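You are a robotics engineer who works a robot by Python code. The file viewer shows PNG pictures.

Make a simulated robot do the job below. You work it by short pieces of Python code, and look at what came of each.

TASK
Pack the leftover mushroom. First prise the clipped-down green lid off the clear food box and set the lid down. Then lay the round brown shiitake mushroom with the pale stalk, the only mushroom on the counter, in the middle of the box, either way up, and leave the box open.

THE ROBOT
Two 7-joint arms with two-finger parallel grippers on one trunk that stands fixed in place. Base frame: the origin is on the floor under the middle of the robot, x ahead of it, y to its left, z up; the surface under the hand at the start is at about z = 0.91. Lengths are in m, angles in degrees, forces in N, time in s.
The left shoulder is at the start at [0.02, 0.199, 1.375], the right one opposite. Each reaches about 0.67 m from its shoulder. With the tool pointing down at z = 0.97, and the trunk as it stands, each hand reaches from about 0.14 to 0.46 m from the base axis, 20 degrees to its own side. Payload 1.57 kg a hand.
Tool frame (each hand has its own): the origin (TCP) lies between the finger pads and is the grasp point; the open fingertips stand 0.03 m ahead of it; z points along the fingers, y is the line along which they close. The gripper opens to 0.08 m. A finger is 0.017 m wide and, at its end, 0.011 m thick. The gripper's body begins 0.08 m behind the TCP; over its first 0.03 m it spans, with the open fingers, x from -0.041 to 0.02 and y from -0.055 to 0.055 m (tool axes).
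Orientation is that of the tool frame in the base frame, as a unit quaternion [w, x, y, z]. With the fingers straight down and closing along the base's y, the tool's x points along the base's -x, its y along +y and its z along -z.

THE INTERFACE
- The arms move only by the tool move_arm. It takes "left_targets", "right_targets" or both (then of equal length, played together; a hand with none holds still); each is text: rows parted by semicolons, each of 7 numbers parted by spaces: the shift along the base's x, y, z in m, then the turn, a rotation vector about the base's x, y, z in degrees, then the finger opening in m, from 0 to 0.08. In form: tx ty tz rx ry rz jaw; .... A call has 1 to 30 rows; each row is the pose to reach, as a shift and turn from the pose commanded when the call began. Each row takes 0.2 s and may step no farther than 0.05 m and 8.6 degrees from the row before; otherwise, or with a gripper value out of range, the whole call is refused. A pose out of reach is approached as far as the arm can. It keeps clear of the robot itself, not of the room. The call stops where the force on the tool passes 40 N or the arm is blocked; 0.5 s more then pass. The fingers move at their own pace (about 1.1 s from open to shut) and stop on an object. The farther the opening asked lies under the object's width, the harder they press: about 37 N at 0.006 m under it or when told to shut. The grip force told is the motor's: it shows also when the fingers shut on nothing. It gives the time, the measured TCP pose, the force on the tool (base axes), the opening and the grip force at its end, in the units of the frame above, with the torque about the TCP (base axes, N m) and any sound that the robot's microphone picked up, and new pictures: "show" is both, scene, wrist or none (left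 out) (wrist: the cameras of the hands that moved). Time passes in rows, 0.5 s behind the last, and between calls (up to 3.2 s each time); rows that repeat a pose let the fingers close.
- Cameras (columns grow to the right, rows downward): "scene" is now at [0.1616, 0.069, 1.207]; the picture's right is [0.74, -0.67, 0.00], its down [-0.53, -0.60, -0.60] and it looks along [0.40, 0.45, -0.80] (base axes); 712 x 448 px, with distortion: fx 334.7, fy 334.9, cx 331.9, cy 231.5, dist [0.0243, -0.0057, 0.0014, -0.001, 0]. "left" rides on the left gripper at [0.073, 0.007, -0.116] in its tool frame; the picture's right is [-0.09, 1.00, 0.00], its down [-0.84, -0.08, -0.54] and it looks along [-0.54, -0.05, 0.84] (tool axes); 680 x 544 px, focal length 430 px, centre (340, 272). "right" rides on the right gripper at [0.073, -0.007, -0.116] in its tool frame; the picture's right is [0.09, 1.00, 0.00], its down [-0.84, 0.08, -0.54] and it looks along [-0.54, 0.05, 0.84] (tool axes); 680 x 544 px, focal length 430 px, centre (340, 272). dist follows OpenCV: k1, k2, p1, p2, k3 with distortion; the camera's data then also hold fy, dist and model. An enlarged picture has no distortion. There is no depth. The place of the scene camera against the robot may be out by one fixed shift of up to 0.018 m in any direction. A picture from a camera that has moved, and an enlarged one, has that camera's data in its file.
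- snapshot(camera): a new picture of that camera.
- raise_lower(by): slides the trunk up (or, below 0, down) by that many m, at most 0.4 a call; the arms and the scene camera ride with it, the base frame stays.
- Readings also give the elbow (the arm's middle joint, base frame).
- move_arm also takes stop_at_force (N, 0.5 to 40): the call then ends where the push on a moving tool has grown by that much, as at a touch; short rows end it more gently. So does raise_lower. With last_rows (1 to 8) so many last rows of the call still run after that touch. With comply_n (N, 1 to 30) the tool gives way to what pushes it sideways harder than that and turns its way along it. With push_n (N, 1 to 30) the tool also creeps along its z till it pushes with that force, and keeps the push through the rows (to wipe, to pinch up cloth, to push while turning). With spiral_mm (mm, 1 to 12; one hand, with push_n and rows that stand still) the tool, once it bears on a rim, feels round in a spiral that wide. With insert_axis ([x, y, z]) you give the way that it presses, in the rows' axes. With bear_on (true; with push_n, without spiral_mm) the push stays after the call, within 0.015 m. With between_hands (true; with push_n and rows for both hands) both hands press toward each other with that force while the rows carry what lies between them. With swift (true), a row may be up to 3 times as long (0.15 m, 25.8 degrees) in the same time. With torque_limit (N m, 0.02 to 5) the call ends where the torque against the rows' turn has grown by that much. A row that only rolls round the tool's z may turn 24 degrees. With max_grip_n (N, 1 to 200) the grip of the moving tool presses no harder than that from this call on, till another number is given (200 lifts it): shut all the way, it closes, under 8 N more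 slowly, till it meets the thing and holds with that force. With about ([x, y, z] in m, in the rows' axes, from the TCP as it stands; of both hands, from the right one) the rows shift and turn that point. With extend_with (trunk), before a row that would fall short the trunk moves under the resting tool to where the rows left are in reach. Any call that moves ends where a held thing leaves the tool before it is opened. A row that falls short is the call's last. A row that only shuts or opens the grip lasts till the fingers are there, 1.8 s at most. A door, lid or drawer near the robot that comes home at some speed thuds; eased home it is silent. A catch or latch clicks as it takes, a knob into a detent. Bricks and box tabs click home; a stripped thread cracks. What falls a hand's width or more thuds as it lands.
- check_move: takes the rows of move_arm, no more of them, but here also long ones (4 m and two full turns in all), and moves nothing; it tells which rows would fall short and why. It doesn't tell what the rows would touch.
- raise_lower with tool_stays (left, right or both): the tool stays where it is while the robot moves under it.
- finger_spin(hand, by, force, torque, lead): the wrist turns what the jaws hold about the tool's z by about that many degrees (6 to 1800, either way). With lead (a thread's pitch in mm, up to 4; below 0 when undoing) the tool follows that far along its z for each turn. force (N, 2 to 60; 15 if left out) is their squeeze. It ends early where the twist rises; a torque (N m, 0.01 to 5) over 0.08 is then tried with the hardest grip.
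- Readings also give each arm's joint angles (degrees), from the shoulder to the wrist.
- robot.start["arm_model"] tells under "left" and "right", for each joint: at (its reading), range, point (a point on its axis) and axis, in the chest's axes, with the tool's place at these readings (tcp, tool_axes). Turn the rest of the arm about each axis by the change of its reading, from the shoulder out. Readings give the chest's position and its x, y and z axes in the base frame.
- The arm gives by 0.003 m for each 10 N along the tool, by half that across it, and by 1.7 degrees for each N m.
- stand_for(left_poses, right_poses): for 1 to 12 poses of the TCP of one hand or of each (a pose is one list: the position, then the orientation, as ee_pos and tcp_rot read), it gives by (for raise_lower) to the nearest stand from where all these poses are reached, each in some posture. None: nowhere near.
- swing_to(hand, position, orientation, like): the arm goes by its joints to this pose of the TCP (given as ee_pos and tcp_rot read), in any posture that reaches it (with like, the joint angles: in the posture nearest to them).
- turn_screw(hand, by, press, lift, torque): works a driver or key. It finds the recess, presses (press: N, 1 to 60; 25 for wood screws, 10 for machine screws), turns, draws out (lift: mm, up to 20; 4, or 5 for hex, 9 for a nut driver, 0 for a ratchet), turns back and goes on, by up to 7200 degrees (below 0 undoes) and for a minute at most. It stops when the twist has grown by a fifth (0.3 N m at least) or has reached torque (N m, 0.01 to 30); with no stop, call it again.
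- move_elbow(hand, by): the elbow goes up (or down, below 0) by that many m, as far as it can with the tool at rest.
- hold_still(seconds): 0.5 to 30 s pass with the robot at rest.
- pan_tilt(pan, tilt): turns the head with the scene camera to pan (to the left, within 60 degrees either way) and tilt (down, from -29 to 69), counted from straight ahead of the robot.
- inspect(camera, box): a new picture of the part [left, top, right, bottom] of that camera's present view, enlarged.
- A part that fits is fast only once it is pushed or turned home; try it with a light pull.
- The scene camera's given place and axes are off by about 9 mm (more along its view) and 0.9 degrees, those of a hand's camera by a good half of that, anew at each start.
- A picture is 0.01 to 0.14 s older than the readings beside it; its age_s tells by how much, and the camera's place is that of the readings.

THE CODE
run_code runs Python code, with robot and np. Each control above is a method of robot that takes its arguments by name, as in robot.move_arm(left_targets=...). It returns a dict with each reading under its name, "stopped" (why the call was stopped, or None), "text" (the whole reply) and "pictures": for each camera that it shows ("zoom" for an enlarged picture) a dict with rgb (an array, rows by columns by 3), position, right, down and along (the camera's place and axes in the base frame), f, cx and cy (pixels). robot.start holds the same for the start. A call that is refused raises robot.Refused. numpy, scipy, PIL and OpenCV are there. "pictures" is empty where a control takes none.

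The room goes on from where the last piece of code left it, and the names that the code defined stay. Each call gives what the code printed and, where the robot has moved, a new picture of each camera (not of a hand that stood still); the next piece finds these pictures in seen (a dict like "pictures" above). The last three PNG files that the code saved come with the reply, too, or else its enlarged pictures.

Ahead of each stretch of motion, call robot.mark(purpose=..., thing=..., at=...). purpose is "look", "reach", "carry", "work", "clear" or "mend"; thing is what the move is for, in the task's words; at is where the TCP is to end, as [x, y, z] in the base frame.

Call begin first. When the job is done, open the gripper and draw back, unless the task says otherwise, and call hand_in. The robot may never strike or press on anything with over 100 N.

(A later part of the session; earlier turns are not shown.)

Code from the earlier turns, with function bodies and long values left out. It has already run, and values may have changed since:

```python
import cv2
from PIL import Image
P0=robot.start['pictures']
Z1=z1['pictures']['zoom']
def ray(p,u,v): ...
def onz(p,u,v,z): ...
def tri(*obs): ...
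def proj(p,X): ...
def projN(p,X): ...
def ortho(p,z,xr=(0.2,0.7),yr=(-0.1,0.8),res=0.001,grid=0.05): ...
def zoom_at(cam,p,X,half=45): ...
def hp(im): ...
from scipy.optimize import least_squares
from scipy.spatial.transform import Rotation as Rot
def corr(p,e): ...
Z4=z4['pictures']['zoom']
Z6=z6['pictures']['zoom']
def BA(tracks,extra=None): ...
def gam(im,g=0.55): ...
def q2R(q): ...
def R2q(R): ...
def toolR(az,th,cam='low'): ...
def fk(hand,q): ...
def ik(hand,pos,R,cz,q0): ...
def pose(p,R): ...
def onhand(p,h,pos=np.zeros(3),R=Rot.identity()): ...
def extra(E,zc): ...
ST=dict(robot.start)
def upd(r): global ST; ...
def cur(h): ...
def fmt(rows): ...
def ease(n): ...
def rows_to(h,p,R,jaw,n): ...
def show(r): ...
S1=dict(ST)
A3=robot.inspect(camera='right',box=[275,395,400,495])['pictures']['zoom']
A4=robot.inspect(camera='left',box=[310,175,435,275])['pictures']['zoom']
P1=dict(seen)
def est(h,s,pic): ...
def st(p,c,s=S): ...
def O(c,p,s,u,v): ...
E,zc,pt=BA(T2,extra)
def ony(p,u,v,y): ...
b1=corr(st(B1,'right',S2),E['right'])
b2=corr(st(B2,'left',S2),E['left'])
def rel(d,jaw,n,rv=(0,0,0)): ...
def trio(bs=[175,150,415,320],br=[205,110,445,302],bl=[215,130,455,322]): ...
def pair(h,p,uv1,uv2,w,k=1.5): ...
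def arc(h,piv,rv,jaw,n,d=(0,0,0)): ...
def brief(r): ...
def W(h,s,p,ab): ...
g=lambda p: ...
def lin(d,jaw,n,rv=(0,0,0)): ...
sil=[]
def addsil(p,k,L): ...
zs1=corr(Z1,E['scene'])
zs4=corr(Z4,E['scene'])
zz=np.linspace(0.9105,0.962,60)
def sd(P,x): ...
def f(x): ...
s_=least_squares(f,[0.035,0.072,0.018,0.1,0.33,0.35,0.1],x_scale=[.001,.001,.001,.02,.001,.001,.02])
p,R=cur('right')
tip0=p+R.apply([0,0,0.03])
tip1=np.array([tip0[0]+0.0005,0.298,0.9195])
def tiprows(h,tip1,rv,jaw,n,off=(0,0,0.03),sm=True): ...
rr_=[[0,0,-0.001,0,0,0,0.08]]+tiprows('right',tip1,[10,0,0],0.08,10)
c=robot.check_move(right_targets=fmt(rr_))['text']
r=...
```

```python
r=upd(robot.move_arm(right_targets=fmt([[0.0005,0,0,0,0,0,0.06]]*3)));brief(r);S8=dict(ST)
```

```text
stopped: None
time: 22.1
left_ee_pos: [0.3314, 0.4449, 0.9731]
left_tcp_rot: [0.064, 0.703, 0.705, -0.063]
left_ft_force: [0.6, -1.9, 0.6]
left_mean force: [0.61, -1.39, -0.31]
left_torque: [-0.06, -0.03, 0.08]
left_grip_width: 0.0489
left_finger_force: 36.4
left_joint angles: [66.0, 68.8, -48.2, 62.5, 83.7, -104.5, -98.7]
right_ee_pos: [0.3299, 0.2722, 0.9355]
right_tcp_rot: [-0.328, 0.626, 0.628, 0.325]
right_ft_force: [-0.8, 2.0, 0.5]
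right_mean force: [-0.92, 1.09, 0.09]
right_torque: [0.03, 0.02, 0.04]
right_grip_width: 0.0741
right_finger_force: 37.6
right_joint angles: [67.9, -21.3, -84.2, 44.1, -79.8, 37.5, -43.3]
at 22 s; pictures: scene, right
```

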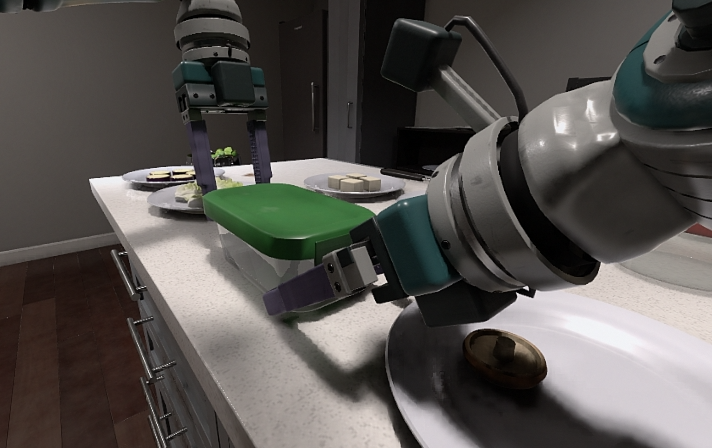

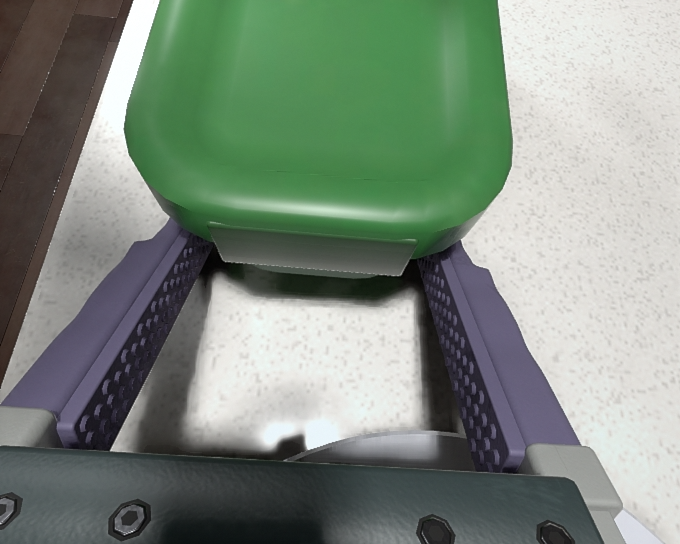

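```python
robot.mark(purpose='work',thing='prise the green lid up by its tab',at=[0.331,0.449,0.981])
r=upd(robot.move_arm(left_targets=fmt(lin([0,0.004,0.008],0.042,10)),right_targets=fmt(lin([0,-0.002,-0.0035],0.06,10))));brief(r);S9=dict(ST)
I1,I2,I3=trio(br=[170,110,470,350])
```

```text
stopped: None
time: 24.3
left_ee_pos: [0.3316, 0.4472, 0.9799]
left_tcp_rot: [0.062, 0.704, 0.704, -0.062]
left_ft_force: [-0.3, -9.0, -2.1]
left_torque: [0.15, -0.01, 0.11]
left_grip_width: 0.0489
left_finger_force: 36.5
left_joint angles: [67.6, 68.2, -48.2, 61.2, 82.7, -105.9, -99.5]
right_ee_pos: [0.3308, 0.2741, 0.9367]
right_tcp_rot: [-0.33, 0.626, 0.625, 0.33]
right_ft_force: [0.9, 7.8, 4.8]
right_torque: [0.13, 0.05, -0.02]
right_grip_width: 0.0741
right_finger_force: 37.0
right_joint angles: [67.5, -21.4, -84.0, 43.8, -79.7, 37.1, -43.8]
heard: pop
at 24 s; pictures: scene, left, a.png, b.png, c.png
```

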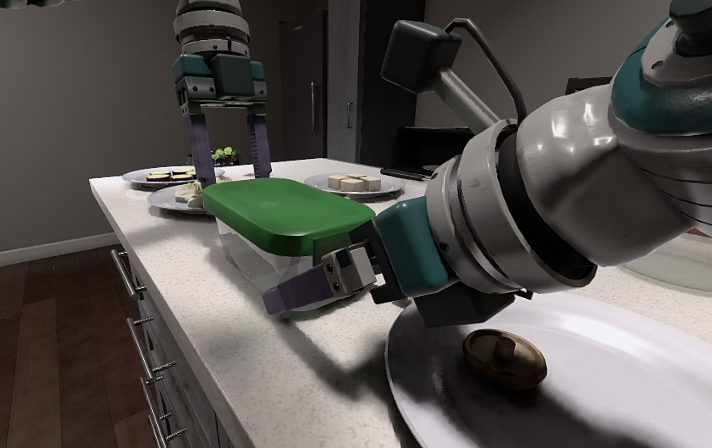

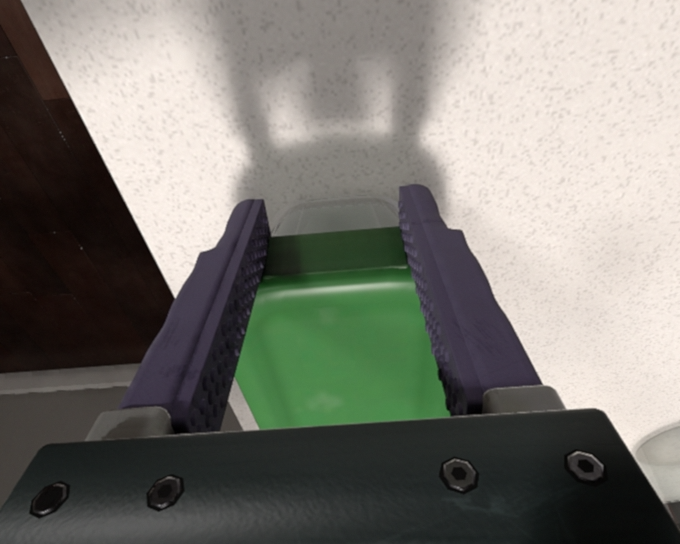

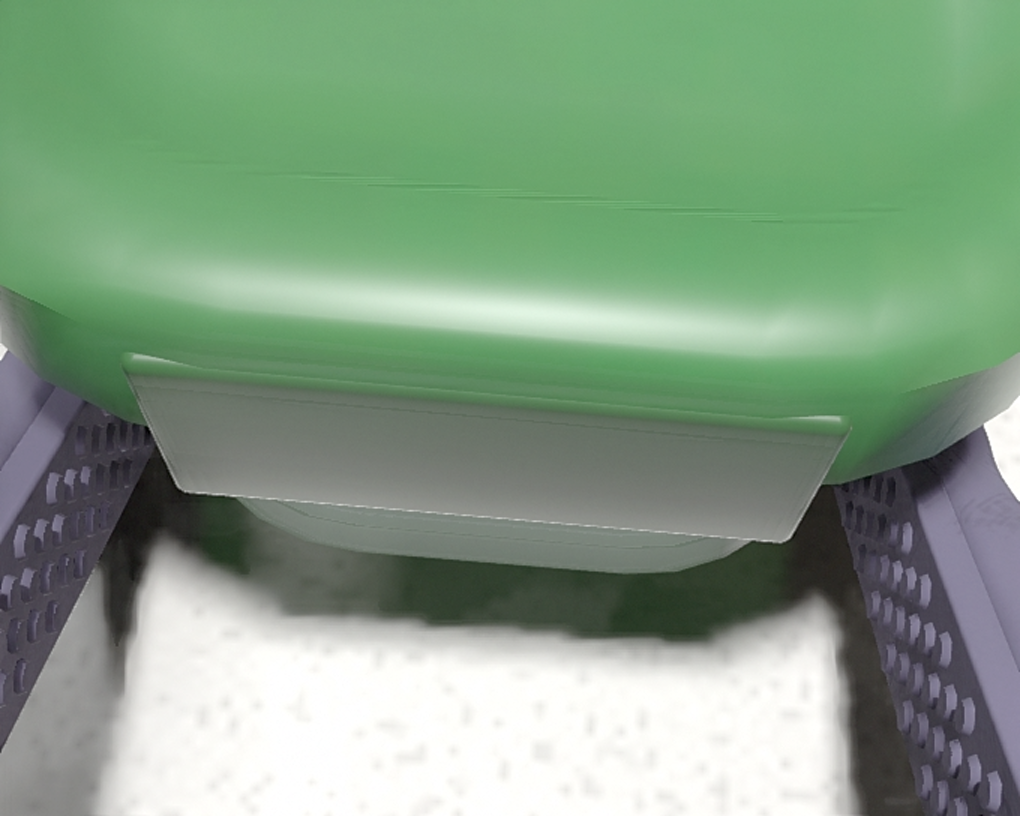

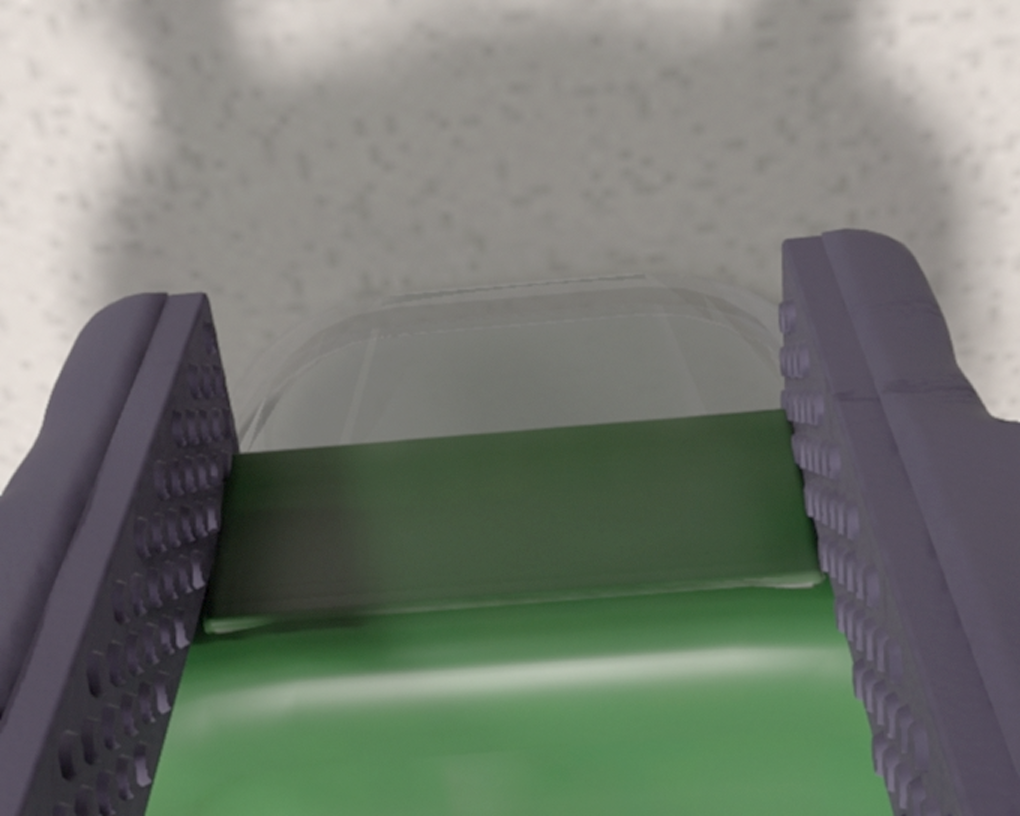

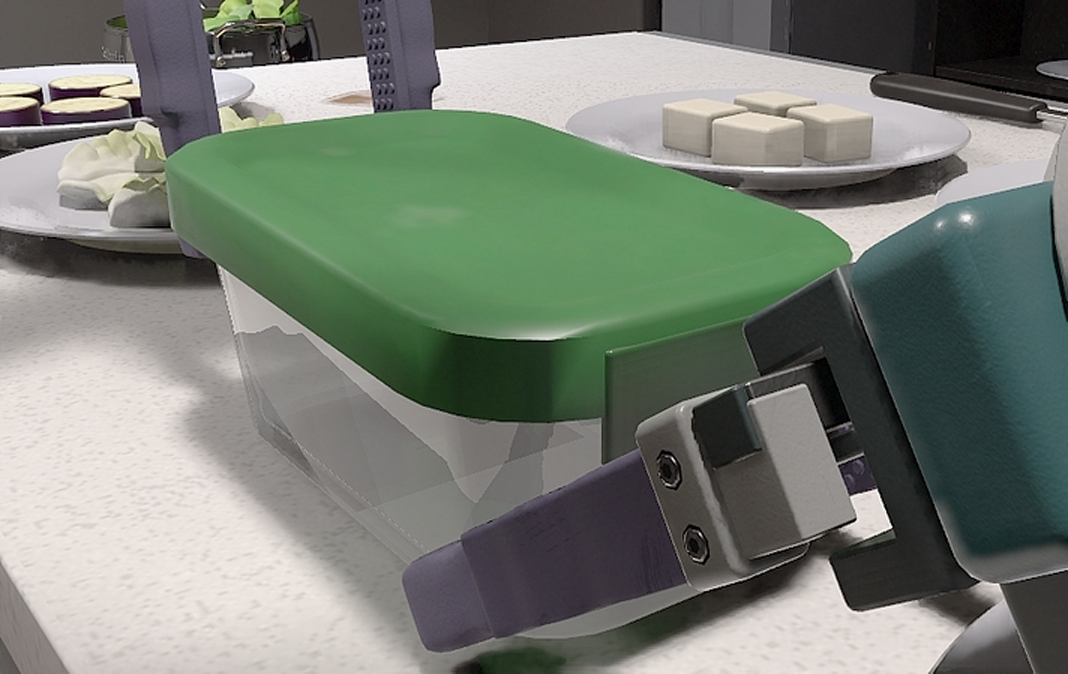

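```python
robot.mark(purpose='work',thing='lift the green lid off the box',at=[0.3316,0.4447,1.002])
l=[[0,-0.002,0.0005,0,0,0,0.042],[0,-0.0035,0.0015,0,0,0,0.042]]+[[0,-0.0035,z,0,0,0,0.042] for z in (0.004,0.008,0.012,0.016,0.02,0.022)]
rr_=[[0,0.001,0.0005,0,0,0,0.06]]+[[0,0.0018,0.001,0,0,0,0.06]]*7
r=upd(robot.move_arm(left_targets=fmt(l),right_targets=fmt(rr_)));brief(r);S10=dict(ST)
J1,J2,J3=trio(bs=[165,130,425,320],br=[120,80,520,400])
```

```text
stopped: None
time: 26.2
left_ee_pos: [0.3304, 0.4451, 1.004]
left_tcp_rot: [0.062, 0.704, 0.705, -0.062]
left_ft_force: [0.4, 1.0, -0.5]
left_torque: [0.0, 0.01, 0.04]
left_grip_width: 0.0489
left_finger_force: 36.3
left_joint angles: [71.8, 67.6, -47.4, 61.1, 81.3, -110.5, -98.7]
right_ee_pos: [0.3327, 0.2741, 0.9358]
right_tcp_rot: [-0.33, 0.625, 0.628, 0.326]
right_ft_force: [0.3, 0.4, 1.9]
right_torque: [0.11, 0.03, 0.02]
right_grip_width: 0.0739
right_finger_force: 36.6
right_joint angles: [67.7, -21.2, -84.1, 44.0, -79.7, 37.4, -43.6]
at 26 s; pictures: scene, left, a.png, b.png, c.png
```

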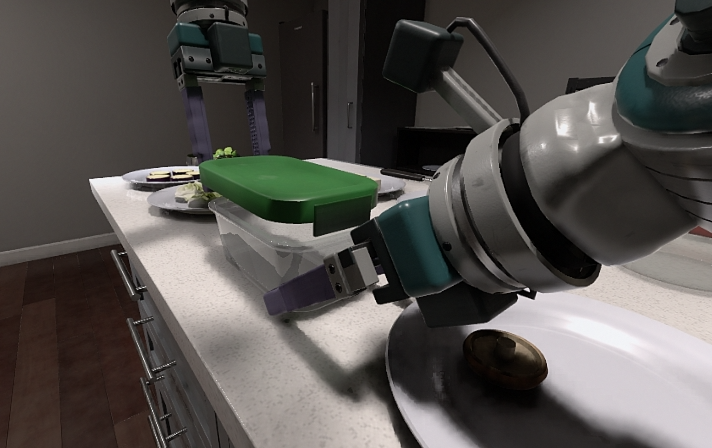

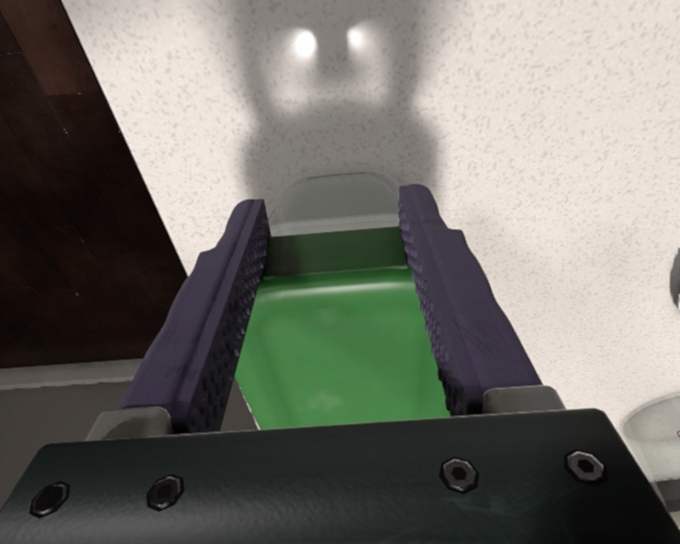

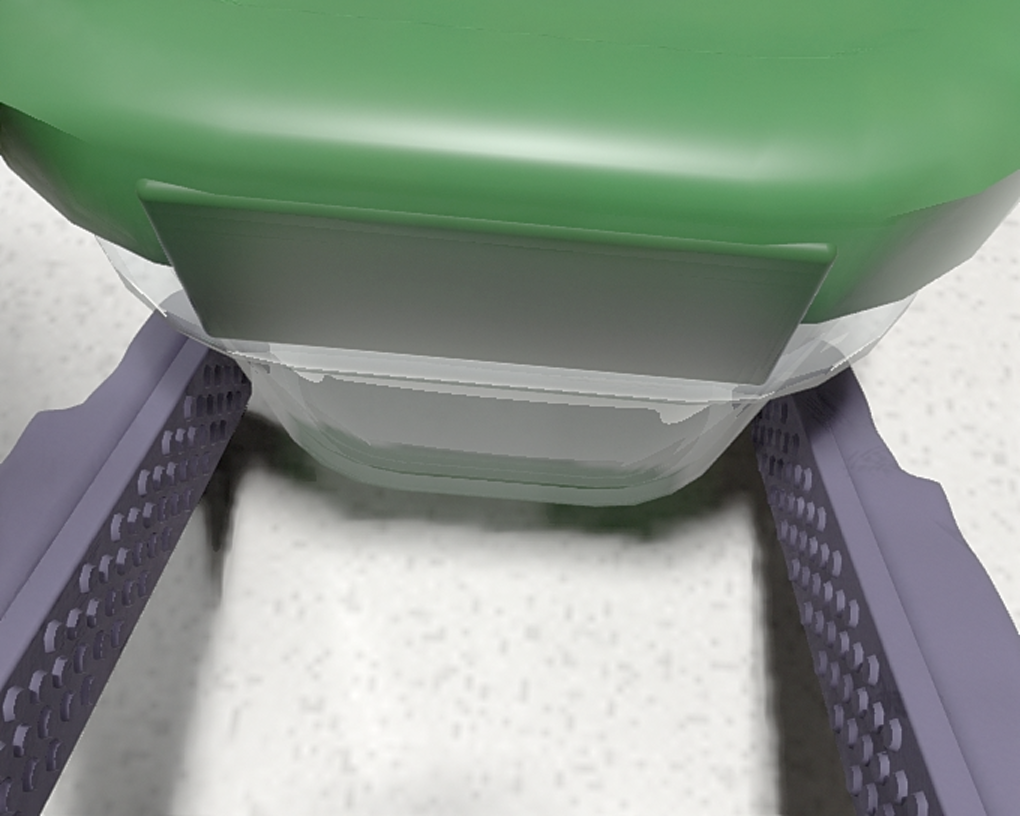

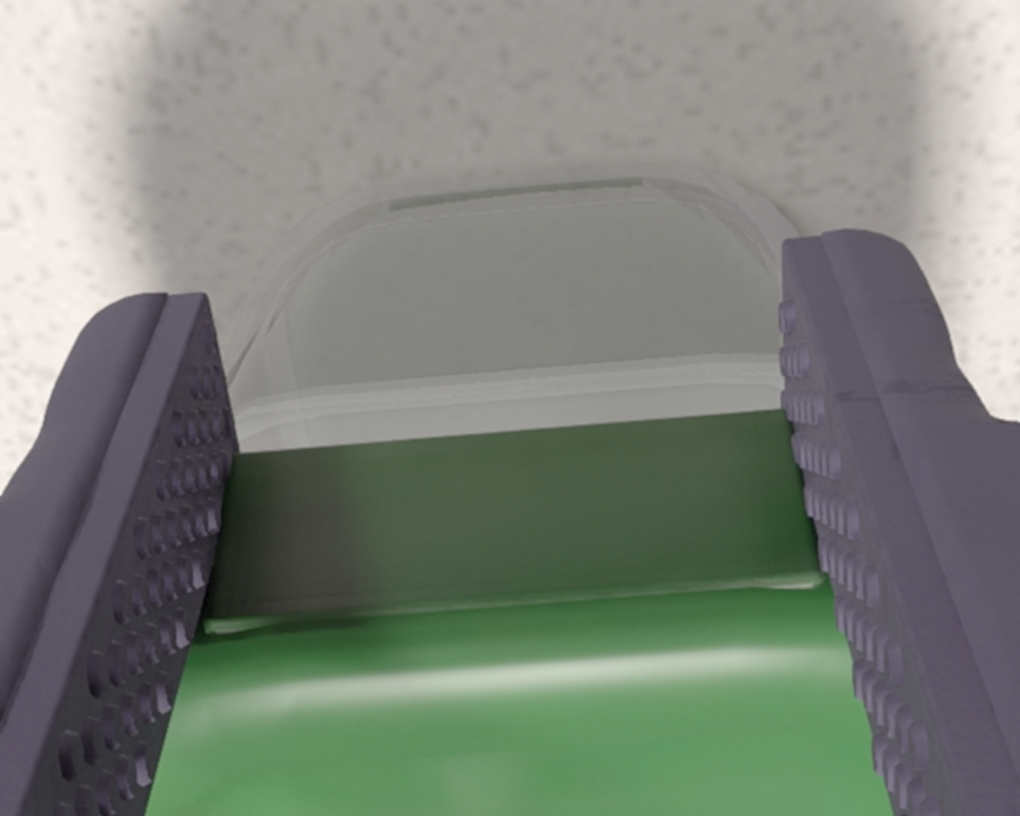

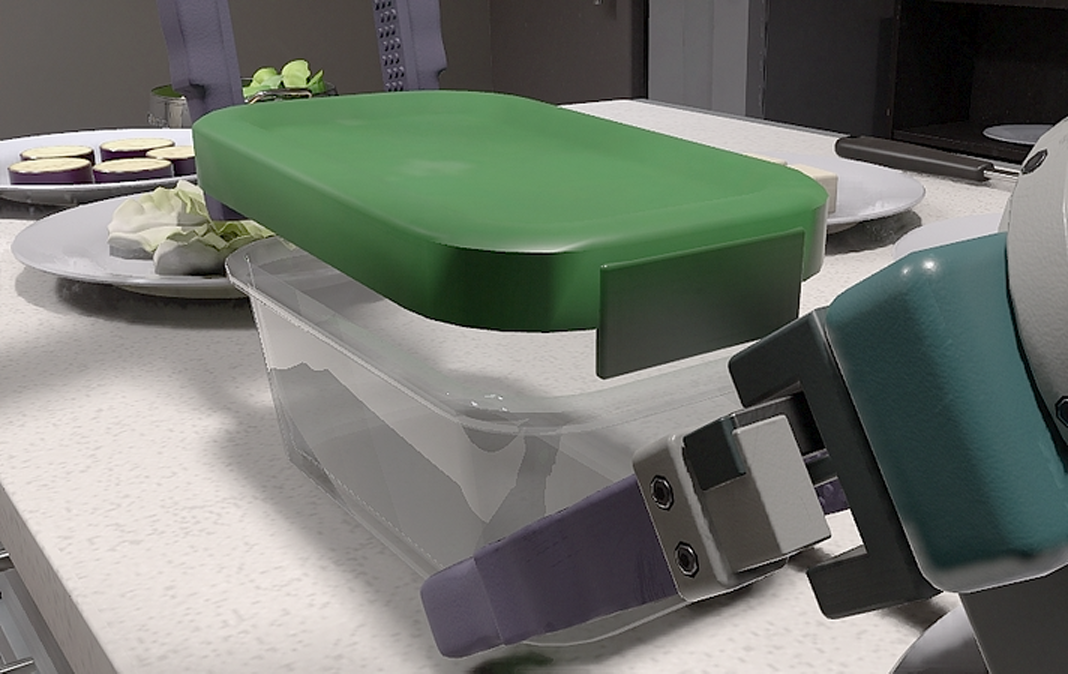

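```python
pr1=corr(st(P1['right'],'right',S1),E['right']);pl0=corr(st(P0['left'],'left'),E['left']);pr0=corr(st(P0['right'],'right'),E['right'])
def circ(p,L,z):
    Q=np.array([onz(p,u,v,z)[:2] for u,v in L]);A=np.c_[2*Q,np.ones(len(Q))];s=np.linalg.lstsq(A,(Q**2).sum(1),rcond=None)[0]
    return np.r_[s[:2],np.sqrt(s[2]+s[0]**2+s[1]**2)]
z=0.924
print('lettuce',circ(pr1,[(292,45),(330,94),(375,103),(430,85),(445,50)],z),circ(pl0,[(476,145),(540,217),(640,163),(610,19),(520,60)],z))
print('dumpling',circ(pr1,[(521,250),(585,189),(660,222),(650,361),(560,325)],z),circ(pl0,[(253,340),(325,284),(395,335),(325,392)],z))
print('tofu',circ(pr1,[(490,90),(555,43),(646,115),(585,166)],z))
print('mush plate',circ(pr0,[(363,120),(475,4),(559,85),(440,206)],z))
Image.fromarray(ortho(pr1,z,(0.2,0.75),(0.1,0.8),0.0007)).save('a.png')
```

```text
lettuce [0.369  0.6306 0.0955] [0.371  0.6277 0.0932]
dumpling [0.6292 0.3518 0.0933] [0.6296 0.3505 0.0968]
tofu [0.6157 0.5719 0.0961]
mush plate [0.3711 0.1313 0.0962]
at 26 s; pictures: a.png
```

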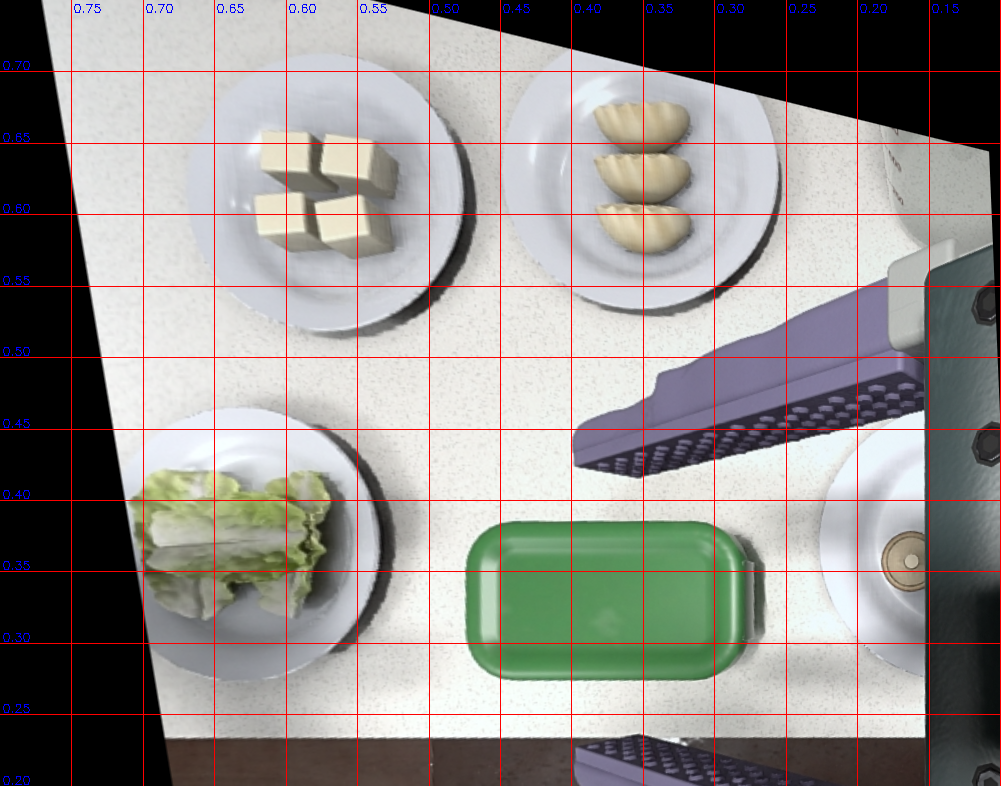

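```python
plates=[(0.370,0.630,0.097),(0.629,0.351,0.097),(0.616,0.572,0.097),(0.371,0.131,0.097)]
def rrect(P,c,az,a,b,r):
    h=np.array([np.cos(az),np.sin(az)]);n=np.array([-h[1],h[0]]);d=P-c
    q=np.abs(np.stack([d@h,d@n],1))-[a,b]+r
    return np.linalg.norm(np.maximum(q,0),axis=1)+np.minimum(q.max(1),0)-r
t=np.linspace(0,2*np.pi,80);bo=np.stack([0.331+np.sign(np.cos(t))*0.018+0.029*np.cos(t),0.35+np.sign(np.sin(t))*0.053+0.029*np.sin(t)],1)
bo=np.r_[bo,[[0.378,y] for y in np.linspace(.3,.4,12)],[[x,0.432] for x in np.linspace(.313,.349,5)]]
PC=np.array(plates)
for az in (-90,-75,-60,-50,-40,-30,-20,-10,0,60,75,90):
    a=np.radians(az);h=np.array([np.cos(a),np.sin(a)]);best=(-1,)
    for x in np.arange(0.3,0.5,0.004):
        for y in np.arange(0.22,0.55,0.004):
            tab=np.array([x,y]);w=tab-0.047*h;d=np.linalg.norm(w-[0.02,0.2])
            if d>0.445:continue
            c=tab+0.085*h
            cl=min((rrect(PC[:,:2],c,a,.085,.049,.028)-PC[:,2]).min(),rrect(bo,c,a,.085,.049,.028).min())
            if cl>best[0]:best=(round(cl,4),tab,round(d,3))
    print(az,best)
```

```text
-90 (np.float64(-0.0054), array([0.332, 0.436]), np.float64(0.421))
-75 (np.float64(-0.0056), array([0.416, 0.376]), np.float64(0.443))
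-60 (np.float64(0.021), array([0.432, 0.356]), np.float64(0.435))
-50 (np.float64(0.0235), array([0.464, 0.284]), np.float64(0.431))
-40 (np.float64(0.0257), array([0.496, 0.236]), np.float64(0.445))
-30 (np.float64(0.027), array([0.496, 0.228]), np.float64(0.438))
-20 (np.float64(0.024), array([0.492, 0.22 ]), np.float64(0.429))
-10 (np.float64(0.0127), array([0.372, 0.48 ]), np.float64(0.42))
0 (np.float64(0.0087), array([0.376, 0.46 ]), np.float64(0.404))
60 (np.float64(0.0214), array([0.432, 0.348]), np.float64(0.403))
75 (np.float64(0.0251), array([0.444, 0.336]), np.float64(0.422))
90 (np.float64(0.0276), array([0.456, 0.336]), np.float64(0.445))
at 26 s; pictures: none, as the robot has not moved
```

```python
nt=W('right',S10,J1,pair('right',J1,(136,193),(836,256),0.0497));nb=W('right',S10,J1,pair('right',J1,(207,335),(768,386),0.0497))
ft=W('left',S10,J2,pair('left',J2,(202,623),(824,576),0.0497))
print(nt,nb,ft,est('left',S10,J2)[0])
ps0=corr(P0['scene'],E['scene'])
print('jug base',circ(ps0,[(527,140),(545,171),(590,181),(615,160)],0.91))
a=P0['scene']['rgb'][0:230,490:712];b=P0['right']['rgb'][230:460,330:552];c=P1['left']['rgb'][170:400,458:680]
Image.fromarray(cv2.resize(np.hstack([a,b,c]),None,fx=2.2,fy=2.2,interpolation=cv2.INTER_CUBIC)).save('a.png')
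```

```text
[0.3307 0.2686 0.9959] [0.3309 0.2689 0.9752] [0.3306 0.4357 1.0021] [0.3306 0.4454 1.0036]
jug base [0.6386 0.1267 0.0532]
at 26 s; pictures: a.png
```

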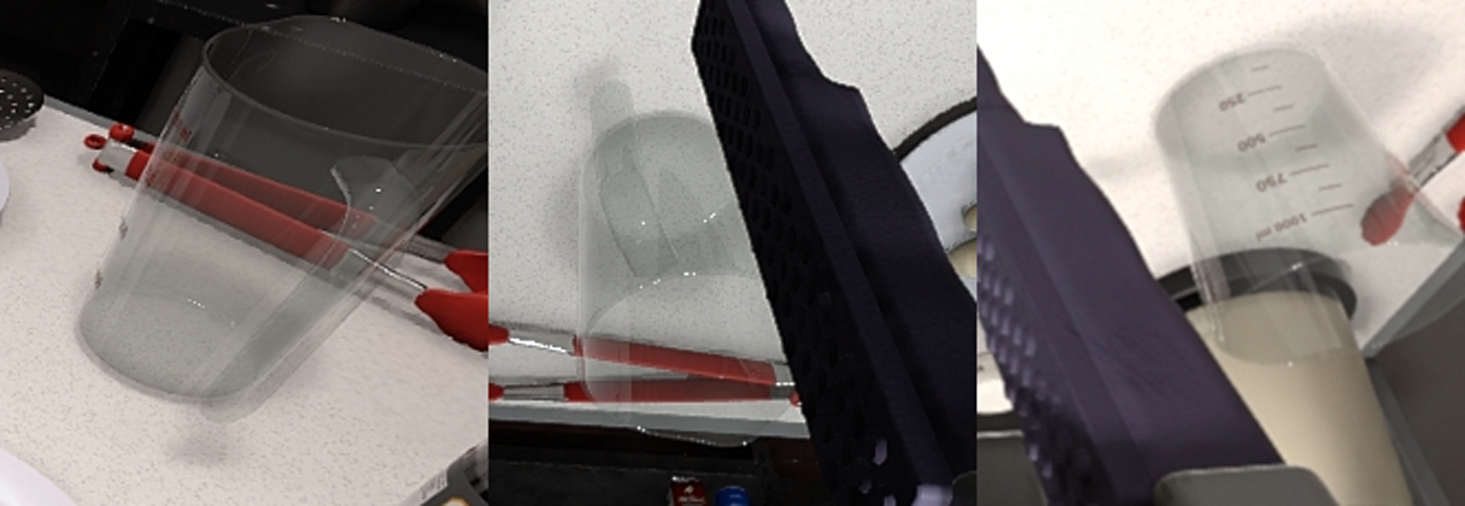

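```python
def sm(t,a,b): u=np.clip((t-a)/(b-a),0,1);return 0.5-0.5*np.cos(np.pi*u)
def bez(P,s):
    P=[np.array(p,float) for p in P]
    while len(P)>1:P=[(1-s)*a+s*b for a,b in zip(P[:-1],P[1:])]
    return P[0]
pL,RL0=cur('left');pR,RR0=cur('right')
RLf=toolR(-62,8.6);rvL=np.degrees((RLf*RL0.inv()).as_rotvec());tgt=np.array([0.441,0.354,0.952]);d=tgt-pL
l=[];rr_=[];N=26
for i in range(1,N+1):
    s=sm(i,6,22);z=0.014*sm(i,1,9)+(d[2]-0.014)*sm(i,17,26)
    l.append([d[0]*s,d[1]*s,z,*(rvL*s),0.042])
    q=bez([[0,0,0],[0,-0.07,0.04],[0,-0.14,0.085],[0,-0.275,0.135]],sm(i,2,19))
    rr_.append([*q,0,0,0,0.08])
print(np.array(l)[16:,:3]+pL)
c=robot.check_move(left_targets=fmt(l),right_targets=fmt(rr_))['text'];print(c)
if 'every row' in c:
    robot.mark(purpose='carry',thing='green lid',at=[0.441,0.354,0.941])
    r=upd(robot.move_arm(left_targets=fmt(l),right_targets=fmt(rr_)));show(r);S11=dict(ST)
```

```text
[[0.4164 0.3742 1.018 ]
 [0.4248 0.3673 1.016 ]
 [0.4317 0.3617 1.0103]
 [0.4368 0.3575 1.0015]
 [0.4399 0.3549 0.9907]
 [0.441  0.354  0.9793]
 [0.441  0.354  0.9685]
 [0.441  0.354  0.9597]
 [0.441  0.354  0.954 ]
 [0.441  0.354  0.952 ]]
every row is in reach
stopped: None
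time: 32.3
left_ee_pos: [0.4415, 0.3544, 0.9511]
left_tcp_rot: [0.065, 0.515, 0.854, -0.04]
left_ft_force: [-0.1, -0.3, -0.4]
left_torque: [0.01, 0.01, -0.02]
left_grip_width: 0.0489
left_finger_force: 36.5
left_joint angles: [74.0, 41.5, -49.2, 44.5, 67.8, -97.7, -65.2]
left_elbow: [0.2072, 0.3416, 1.1268]
right_ee_pos: [0.3298, -0.0012, 1.0694]
right_tcp_rot: [-0.325, 0.626, 0.629, 0.327]
right_ft_force: [-0.3, -0.3, -0.1]
right_torque: [0.01, 0.02, 0.0]
right_grip_width: 0.0799
right_finger_force: 0.1
right_joint angles: [82.1, 45.5, -74.0, 108.3, -63.5, 53.7, -35.3]
right_elbow: [0.2053, -0.3509, 1.1477]
left joints allow a turn about the tool's z of: [110.0, -240.0]
right joints allow a turn about the tool's z of: [130.0, -140.0]
trunk travel left (down, up): [-0.54, 0.7]
chest position: [0.0004, 0.0012, 1.1647]
chest axes: [[1.0, 0.0, 0.0], [0.0, 1.0, 0.0], [0.0, 0.0, 1.0]]
head pan, tilt: [51.9, 20.0]
at 32 s; pictures: scene, right, left
```

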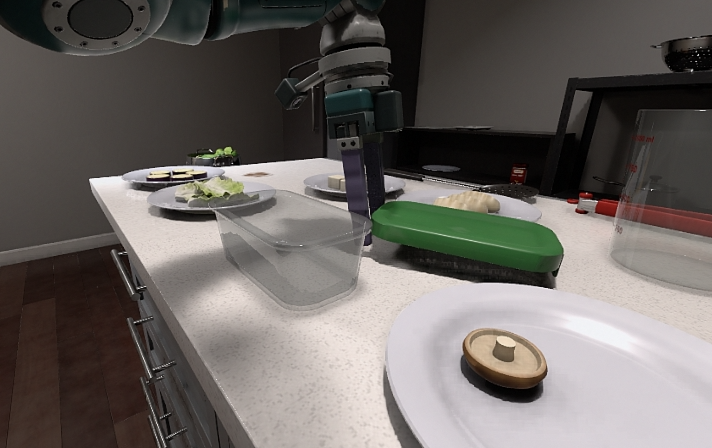

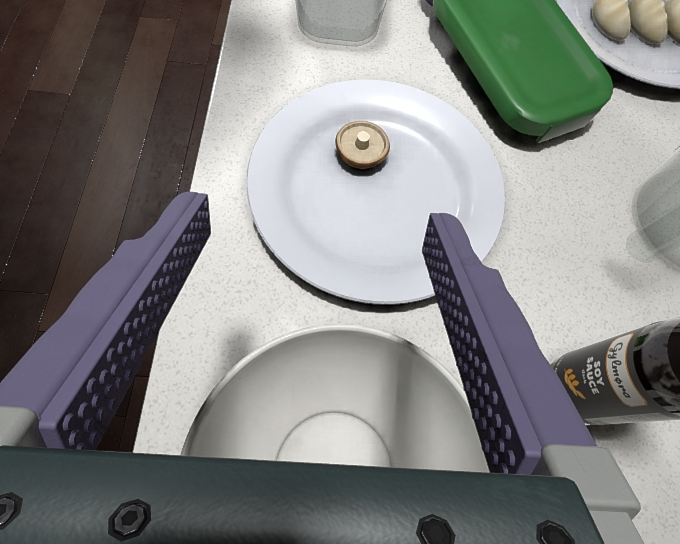

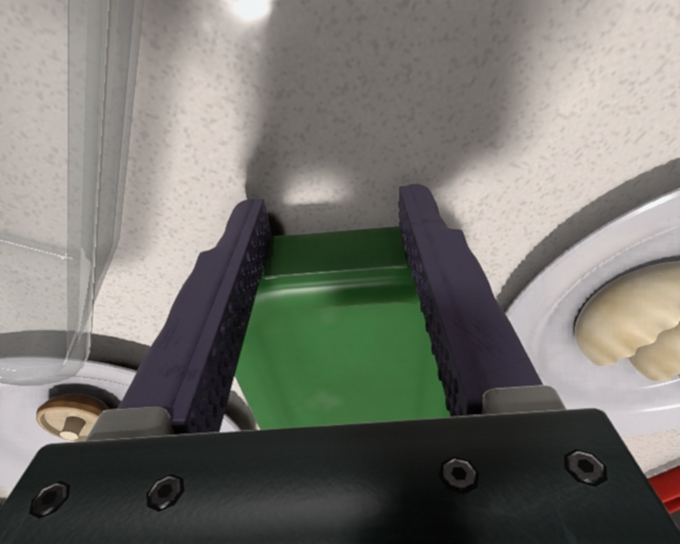

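```python
r=upd(robot.move_arm(left_targets=fmt(lin([0,0,-0.0125],0.042,7)),stop_at_force=3));brief(r);S12=dict(ST)
K1=robot.inspect(camera='scene',box=[335,170,585,310])['pictures']['zoom']
K2=robot.inspect(camera='right',box=[300,95,425,195])['pictures']['zoom']
K3=robot.inspect(camera='scene',box=[440,315,570,400])['pictures']['zoom']
```

```text
stopped: stopped in row 7 (left hand): the force on the tool changed by as much as was asked; the commanded pose now lies on the row's line, as far along as the tool got
time: 34.4
left_ee_pos: [0.4405, 0.3532, 0.9418]
left_tcp_rot: [0.067, 0.514, 0.854, -0.04]
left_ft_force: [0.1, -0.1, -0.2]
left_torque: [-0.09, -0.02, -0.01]
left_grip_width: 0.0489
left_finger_force: 36.4
left_joint angles: [72.6, 41.4, -49.0, 44.3, 67.9, -96.3, -65.6]
right_ee_pos: [0.3298, -0.0013, 1.0693]
right_tcp_rot: [-0.325, 0.626, 0.629, 0.327]
right_ft_force: [-0.6, -0.3, 0.4]
right_torque: [-0.01, -0.02, 0.01]
right_grip_width: 0.0799
right_finger_force: 0.0
right_joint angles: [82.0, 45.5, -74.0, 108.3, -63.5, 53.7, -35.3]
stopped in row 7 (left hand): the force on the tool changed by as much as was asked; the commanded pose now lies on the row's line, as far along as the tool got
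at 34 s; pictures: scene, left, 128_zoom.png, 129_zoom.png, 130_zoom.png
```

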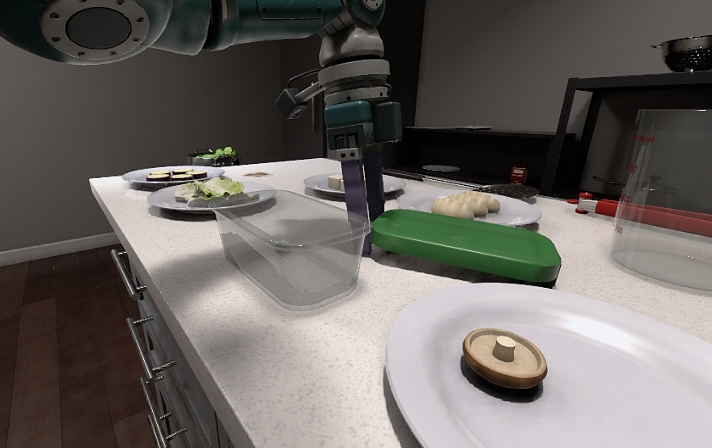

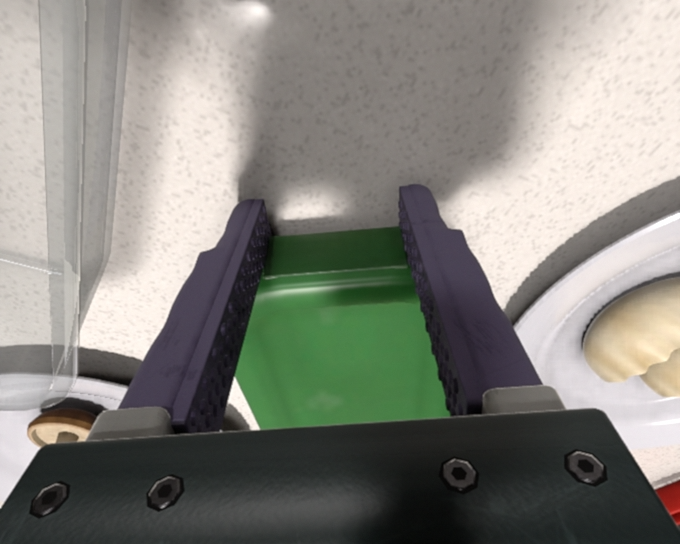

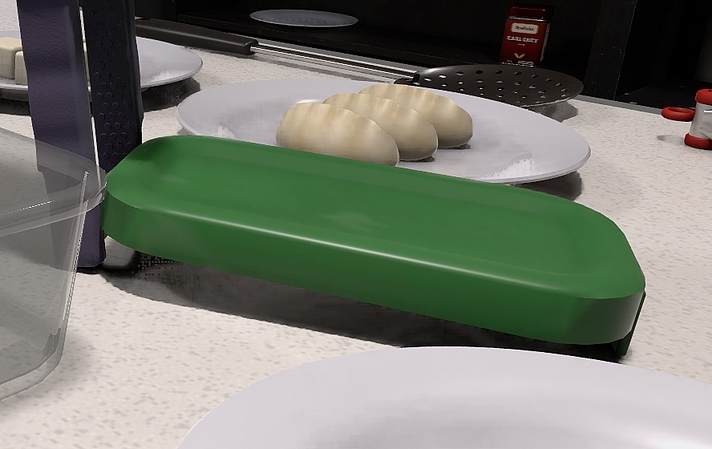

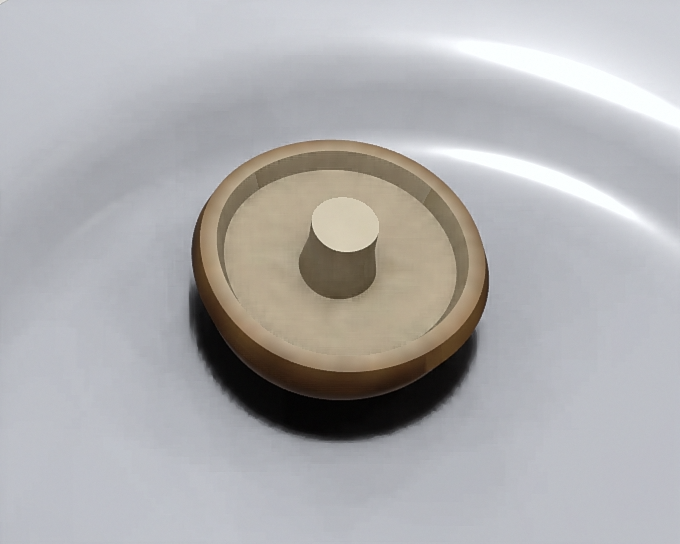

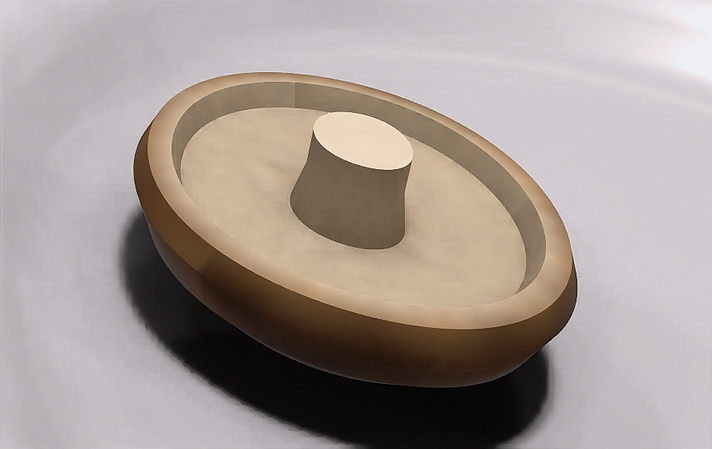

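```python
k2=corr(st(K2,'right',S12),E['right']);a3=corr(st(A3,'right',S1),E['right']);a4=corr(st(A4,'left',S1),E['left']);z6c=corr(Z6,E['scene'])
print('stalk',tri((k2,345,224),(a3,341.5,312),(a4,341,309),(z6c,362,189)))
for z in (0.922,0.925,0.928,0.931):
    print(z,circ(k2,[(200,235),(250,338),(365,372),(450,342),(485,275),(440,182),(330,140),(240,163)],z),circ(z6c,[(209,205),(270,303),(380,334),(460,305),(498,232),(440,138),(330,100)],z),circ(a3,[(203,300),(340,164),(478,310),(216,368)],z),circ(a4,[(257,290),(340,228),(425,280),(340,344)],z))
```

```text
stalk (array([0.3571, 0.1615, 0.9343]), [0.0006, 0.0005, 0.0004, 0.0003])
0.922 [0.3581 0.1656 0.0205] [0.3614 0.1641 0.0203] [0.3581 0.1622 0.0212] [0.3579 0.1547 0.02  ]
0.925 [0.3578 0.1632 0.0202] [0.3594 0.1631 0.0201] [0.3579 0.1623 0.021 ] [0.3577 0.158  0.0199]
0.928 [0.3575 0.1608 0.02  ] [0.3573 0.1622 0.0199] [0.3576 0.1623 0.0208] [0.3576 0.1613 0.0197]
0.931 [0.3572 0.1584 0.0198] [0.3552 0.1612 0.0197] [0.3574 0.1624 0.0207] [0.3574 0.1646 0.0196]
at 34 s; pictures: none, as the robot has not moved
```

```python
pL,RL0=cur('left');RM=toolR(-62,0);rv=np.degrees((RM*RL0.inv()).as_rotvec())
tgt=np.array([0.3575,0.1618,0.985]);d=tgt-pL
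l=[[0,0,0,0,0,0,0.059]]*2;N=22
for i in range(1,N+1):
    s=sm(i,4,20);b=sm(i,0,2)
    z=0.08*sm(i,0,8)+(d[2]-0.08)*sm(i,14,22)
    l.append([-0.002*b*(1-s)+d[0]*s,0.005*b*(1-s)+d[1]*s,z,*(rv*s),0.059])
c=robot.check_move(left_targets=fmt(l))['text'];print(c)
if 'every row' in c:
    robot.mark(purpose='clear',thing='green lid',at=[float(v) for v in pL])
    r=upd(robot.move_arm(left_targets=fmt(l[:1])));brief(r)
    robot.mark(purpose='reach',thing='shiitake mushroom',at=[0.3575,0.1618,0.9485])
    r=upd(robot.move_arm(left_targets=fmt(l[2:])));brief(r);S13=dict(ST)
```

```text
every row is in reach
stopped: None
time: 35.2
left_ee_pos: [0.4406, 0.3531, 0.9417]
left_tcp_rot: [0.063, 0.514, 0.855, -0.04]
left_ft_force: [-0.4, -1.1, 0.4]
left_mean force: [-0.12, 0.14, 0.89]
left_torque: [-0.01, 0.03, 0.02]
left_grip_width: 0.0586
left_finger_force: 0.0
left_joint angles: [73.0, 40.9, -49.3, 43.4, 67.5, -96.5, -65.7]
right_ee_pos: [0.3298, -0.0013, 1.0694]
right_tcp_rot: [-0.325, 0.626, 0.629, 0.327]
right_ft_force: [-0.3, 0.1, -1.0]
right_mean force: [-0.13, 0.0, -0.13]
right_torque: [0.02, 0.02, -0.01]
right_grip_width: 0.0799
right_finger_force: 0.1
right_joint angles: [82.1, 45.5, -74.0, 108.3, -63.5, 53.7, -35.3]
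stopped: None
time: 39.9
left_ee_pos: [0.3585, 0.1637, 0.9837]
left_tcp_rot: [-0.003, 0.514, 0.858, 0.001]
left_ft_force: [-0.7, -0.4, 0.6]
left_torque: [-0.03, 0.02, 0.01]
left_grip_width: 0.0586
left_finger_force: 0.1
left_joint angles: [87.8, 39.8, -79.7, 97.5, 89.5, -99.3, -4.2]
right_ee_pos: [0.3297, -0.0012, 1.0693]
right_tcp_rot: [-0.325, 0.626, 0.629, 0.327]
right_ft_force: [0.5, -0.2, -0.1]
right_torque: [-0.02, 0.04, 0.01]
right_grip_width: 0.0799
right_finger_force: 0.1
right_joint angles: [82.3, 45.4, -73.7, 108.2, -63.3, 54.1, -35.0]
at 40 s; pictures: scene, left
```

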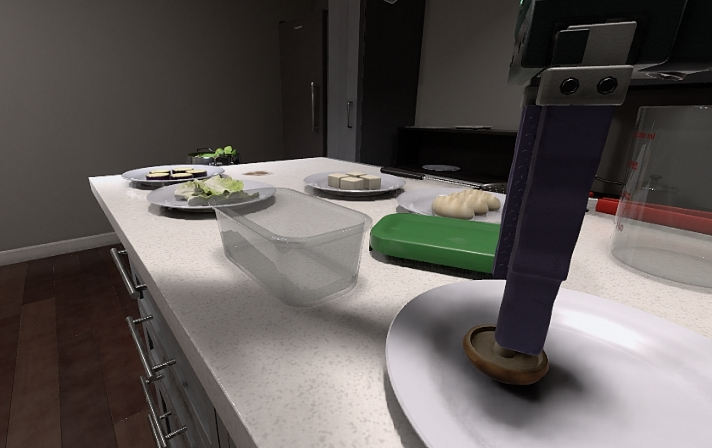

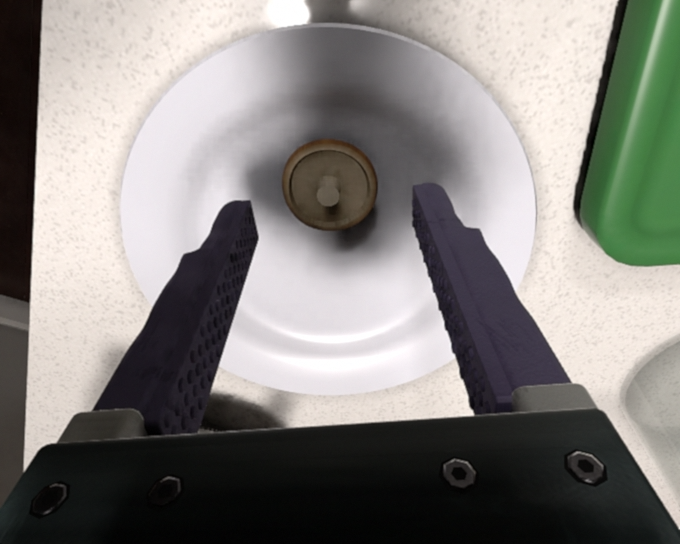

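```python
print(r['text'].split('left_elbow')[1][:40],S13['head pan, tilt'],S13['chest position'],S13['chest axes'],seen['scene']['position'],seen['scene']['along'],K1['position'],K1['along'])
M1=robot.inspect(camera='left',box=[268,135,393,235])['pictures']['zoom']
m=corr(st(seen['left'],'left',S13),E['left'])
print(circ(m,[(282,187),(328,140),(377.5,184),(332,230)],0.926),onz(m,328,196,0.9343),est('left',S13,M1)[0])
```

```text
: [0.2195, 0.3312, 1.158]
right_ee_pos:  [51.9, 20.0] [0.0003, -0.0011, 1.1624] [[1.0, 0.0, -0.0001], [0.0, 1.0, 0.0001], [0.0001, -0.0001, 1.0]] [0.1751 0.0961 1.058 ] [ 0.5796  0.7394 -0.3425] [0.1752 0.0961 1.0606] [ 0.5796  0.7394 -0.3425]
[0.3571 0.1613 0.0207] [0.3567 0.1607 0.9343] [0.3582 0.1629 0.9837]
at 40 s; pictures: 136_zoom.png
```

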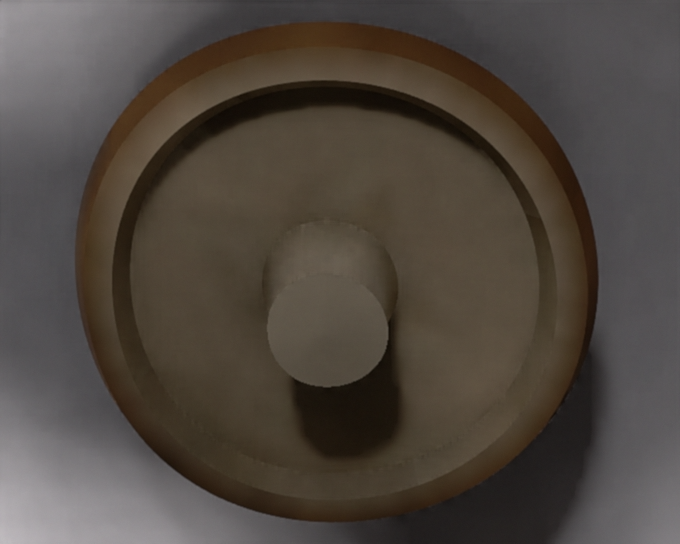

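```python
r=upd(robot.move_arm(left_targets=fmt(rel([-0.001,-0.0015,-0.035],0.053,7)),stop_at_force=4));brief(r)
r=upd(robot.move_arm(left_targets=fmt([[0,0,0,0,0,0,0.0]]),max_grip_n=6));brief(r);S14=dict(ST)
N1=robot.inspect(camera='right',box=[280,70,455,210])['pictures']['zoom']
```

```text
stopped: None
time: 41.9
left_ee_pos: [0.3571, 0.1607, 0.9481]
left_tcp_rot: [-0.003, 0.514, 0.858, 0.001]
left_ft_force: [-0.3, -0.2, 0.0]
left_torque: [0.01, 0.0, 0.0]
left_grip_width: 0.0528
left_finger_force: 0.1
left_joint angles: [83.1, 40.2, -81.6, 98.7, 85.4, -94.9, -3.8]
right_ee_pos: [0.3298, -0.0013, 1.0693]
right_tcp_rot: [-0.325, 0.626, 0.629, 0.327]
right_ft_force: [0.3, -0.9, 0.7]
right_torque: [0.0, 0.0, -0.01]
right_grip_width: 0.0799
right_finger_force: 0.1
right_joint angles: [82.3, 45.4, -73.7, 108.2, -63.3, 54.1, -35.0]
stopped: None
time: 43.5
left_ee_pos: [0.3572, 0.1608, 0.9482]
left_tcp_rot: [-0.003, 0.514, 0.858, 0.001]
left_ft_force: [0.2, -0.7, -0.8]
left_mean force: [0.1, -0.27, 0.02]
left_torque: [0.02, 0.03, 0.0]
left_grip_width: 0.039
left_finger_force: 6.3
left_joint angles: [83.1, 40.2, -81.6, 98.8, 85.4, -94.9, -3.8]
right_ee_pos: [0.3298, -0.0013, 1.0693]
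right_tcp_rot: [-0.325, 0.626, 0.629, 0.327]
right_ft_force: [-0.5, -0.4, 0.5]
right_mean force: [0.05, -0.03, -0.07]
right_torque: [-0.02, 0.05, 0.02]
right_grip_width: 0.0799
right_finger_force: 0.1
right_joint angles: [82.3, 45.4, -73.7, 108.2, -63.3, 54.0, -35.1]
at 43 s; pictures: scene, left, 139_zoom.png
```

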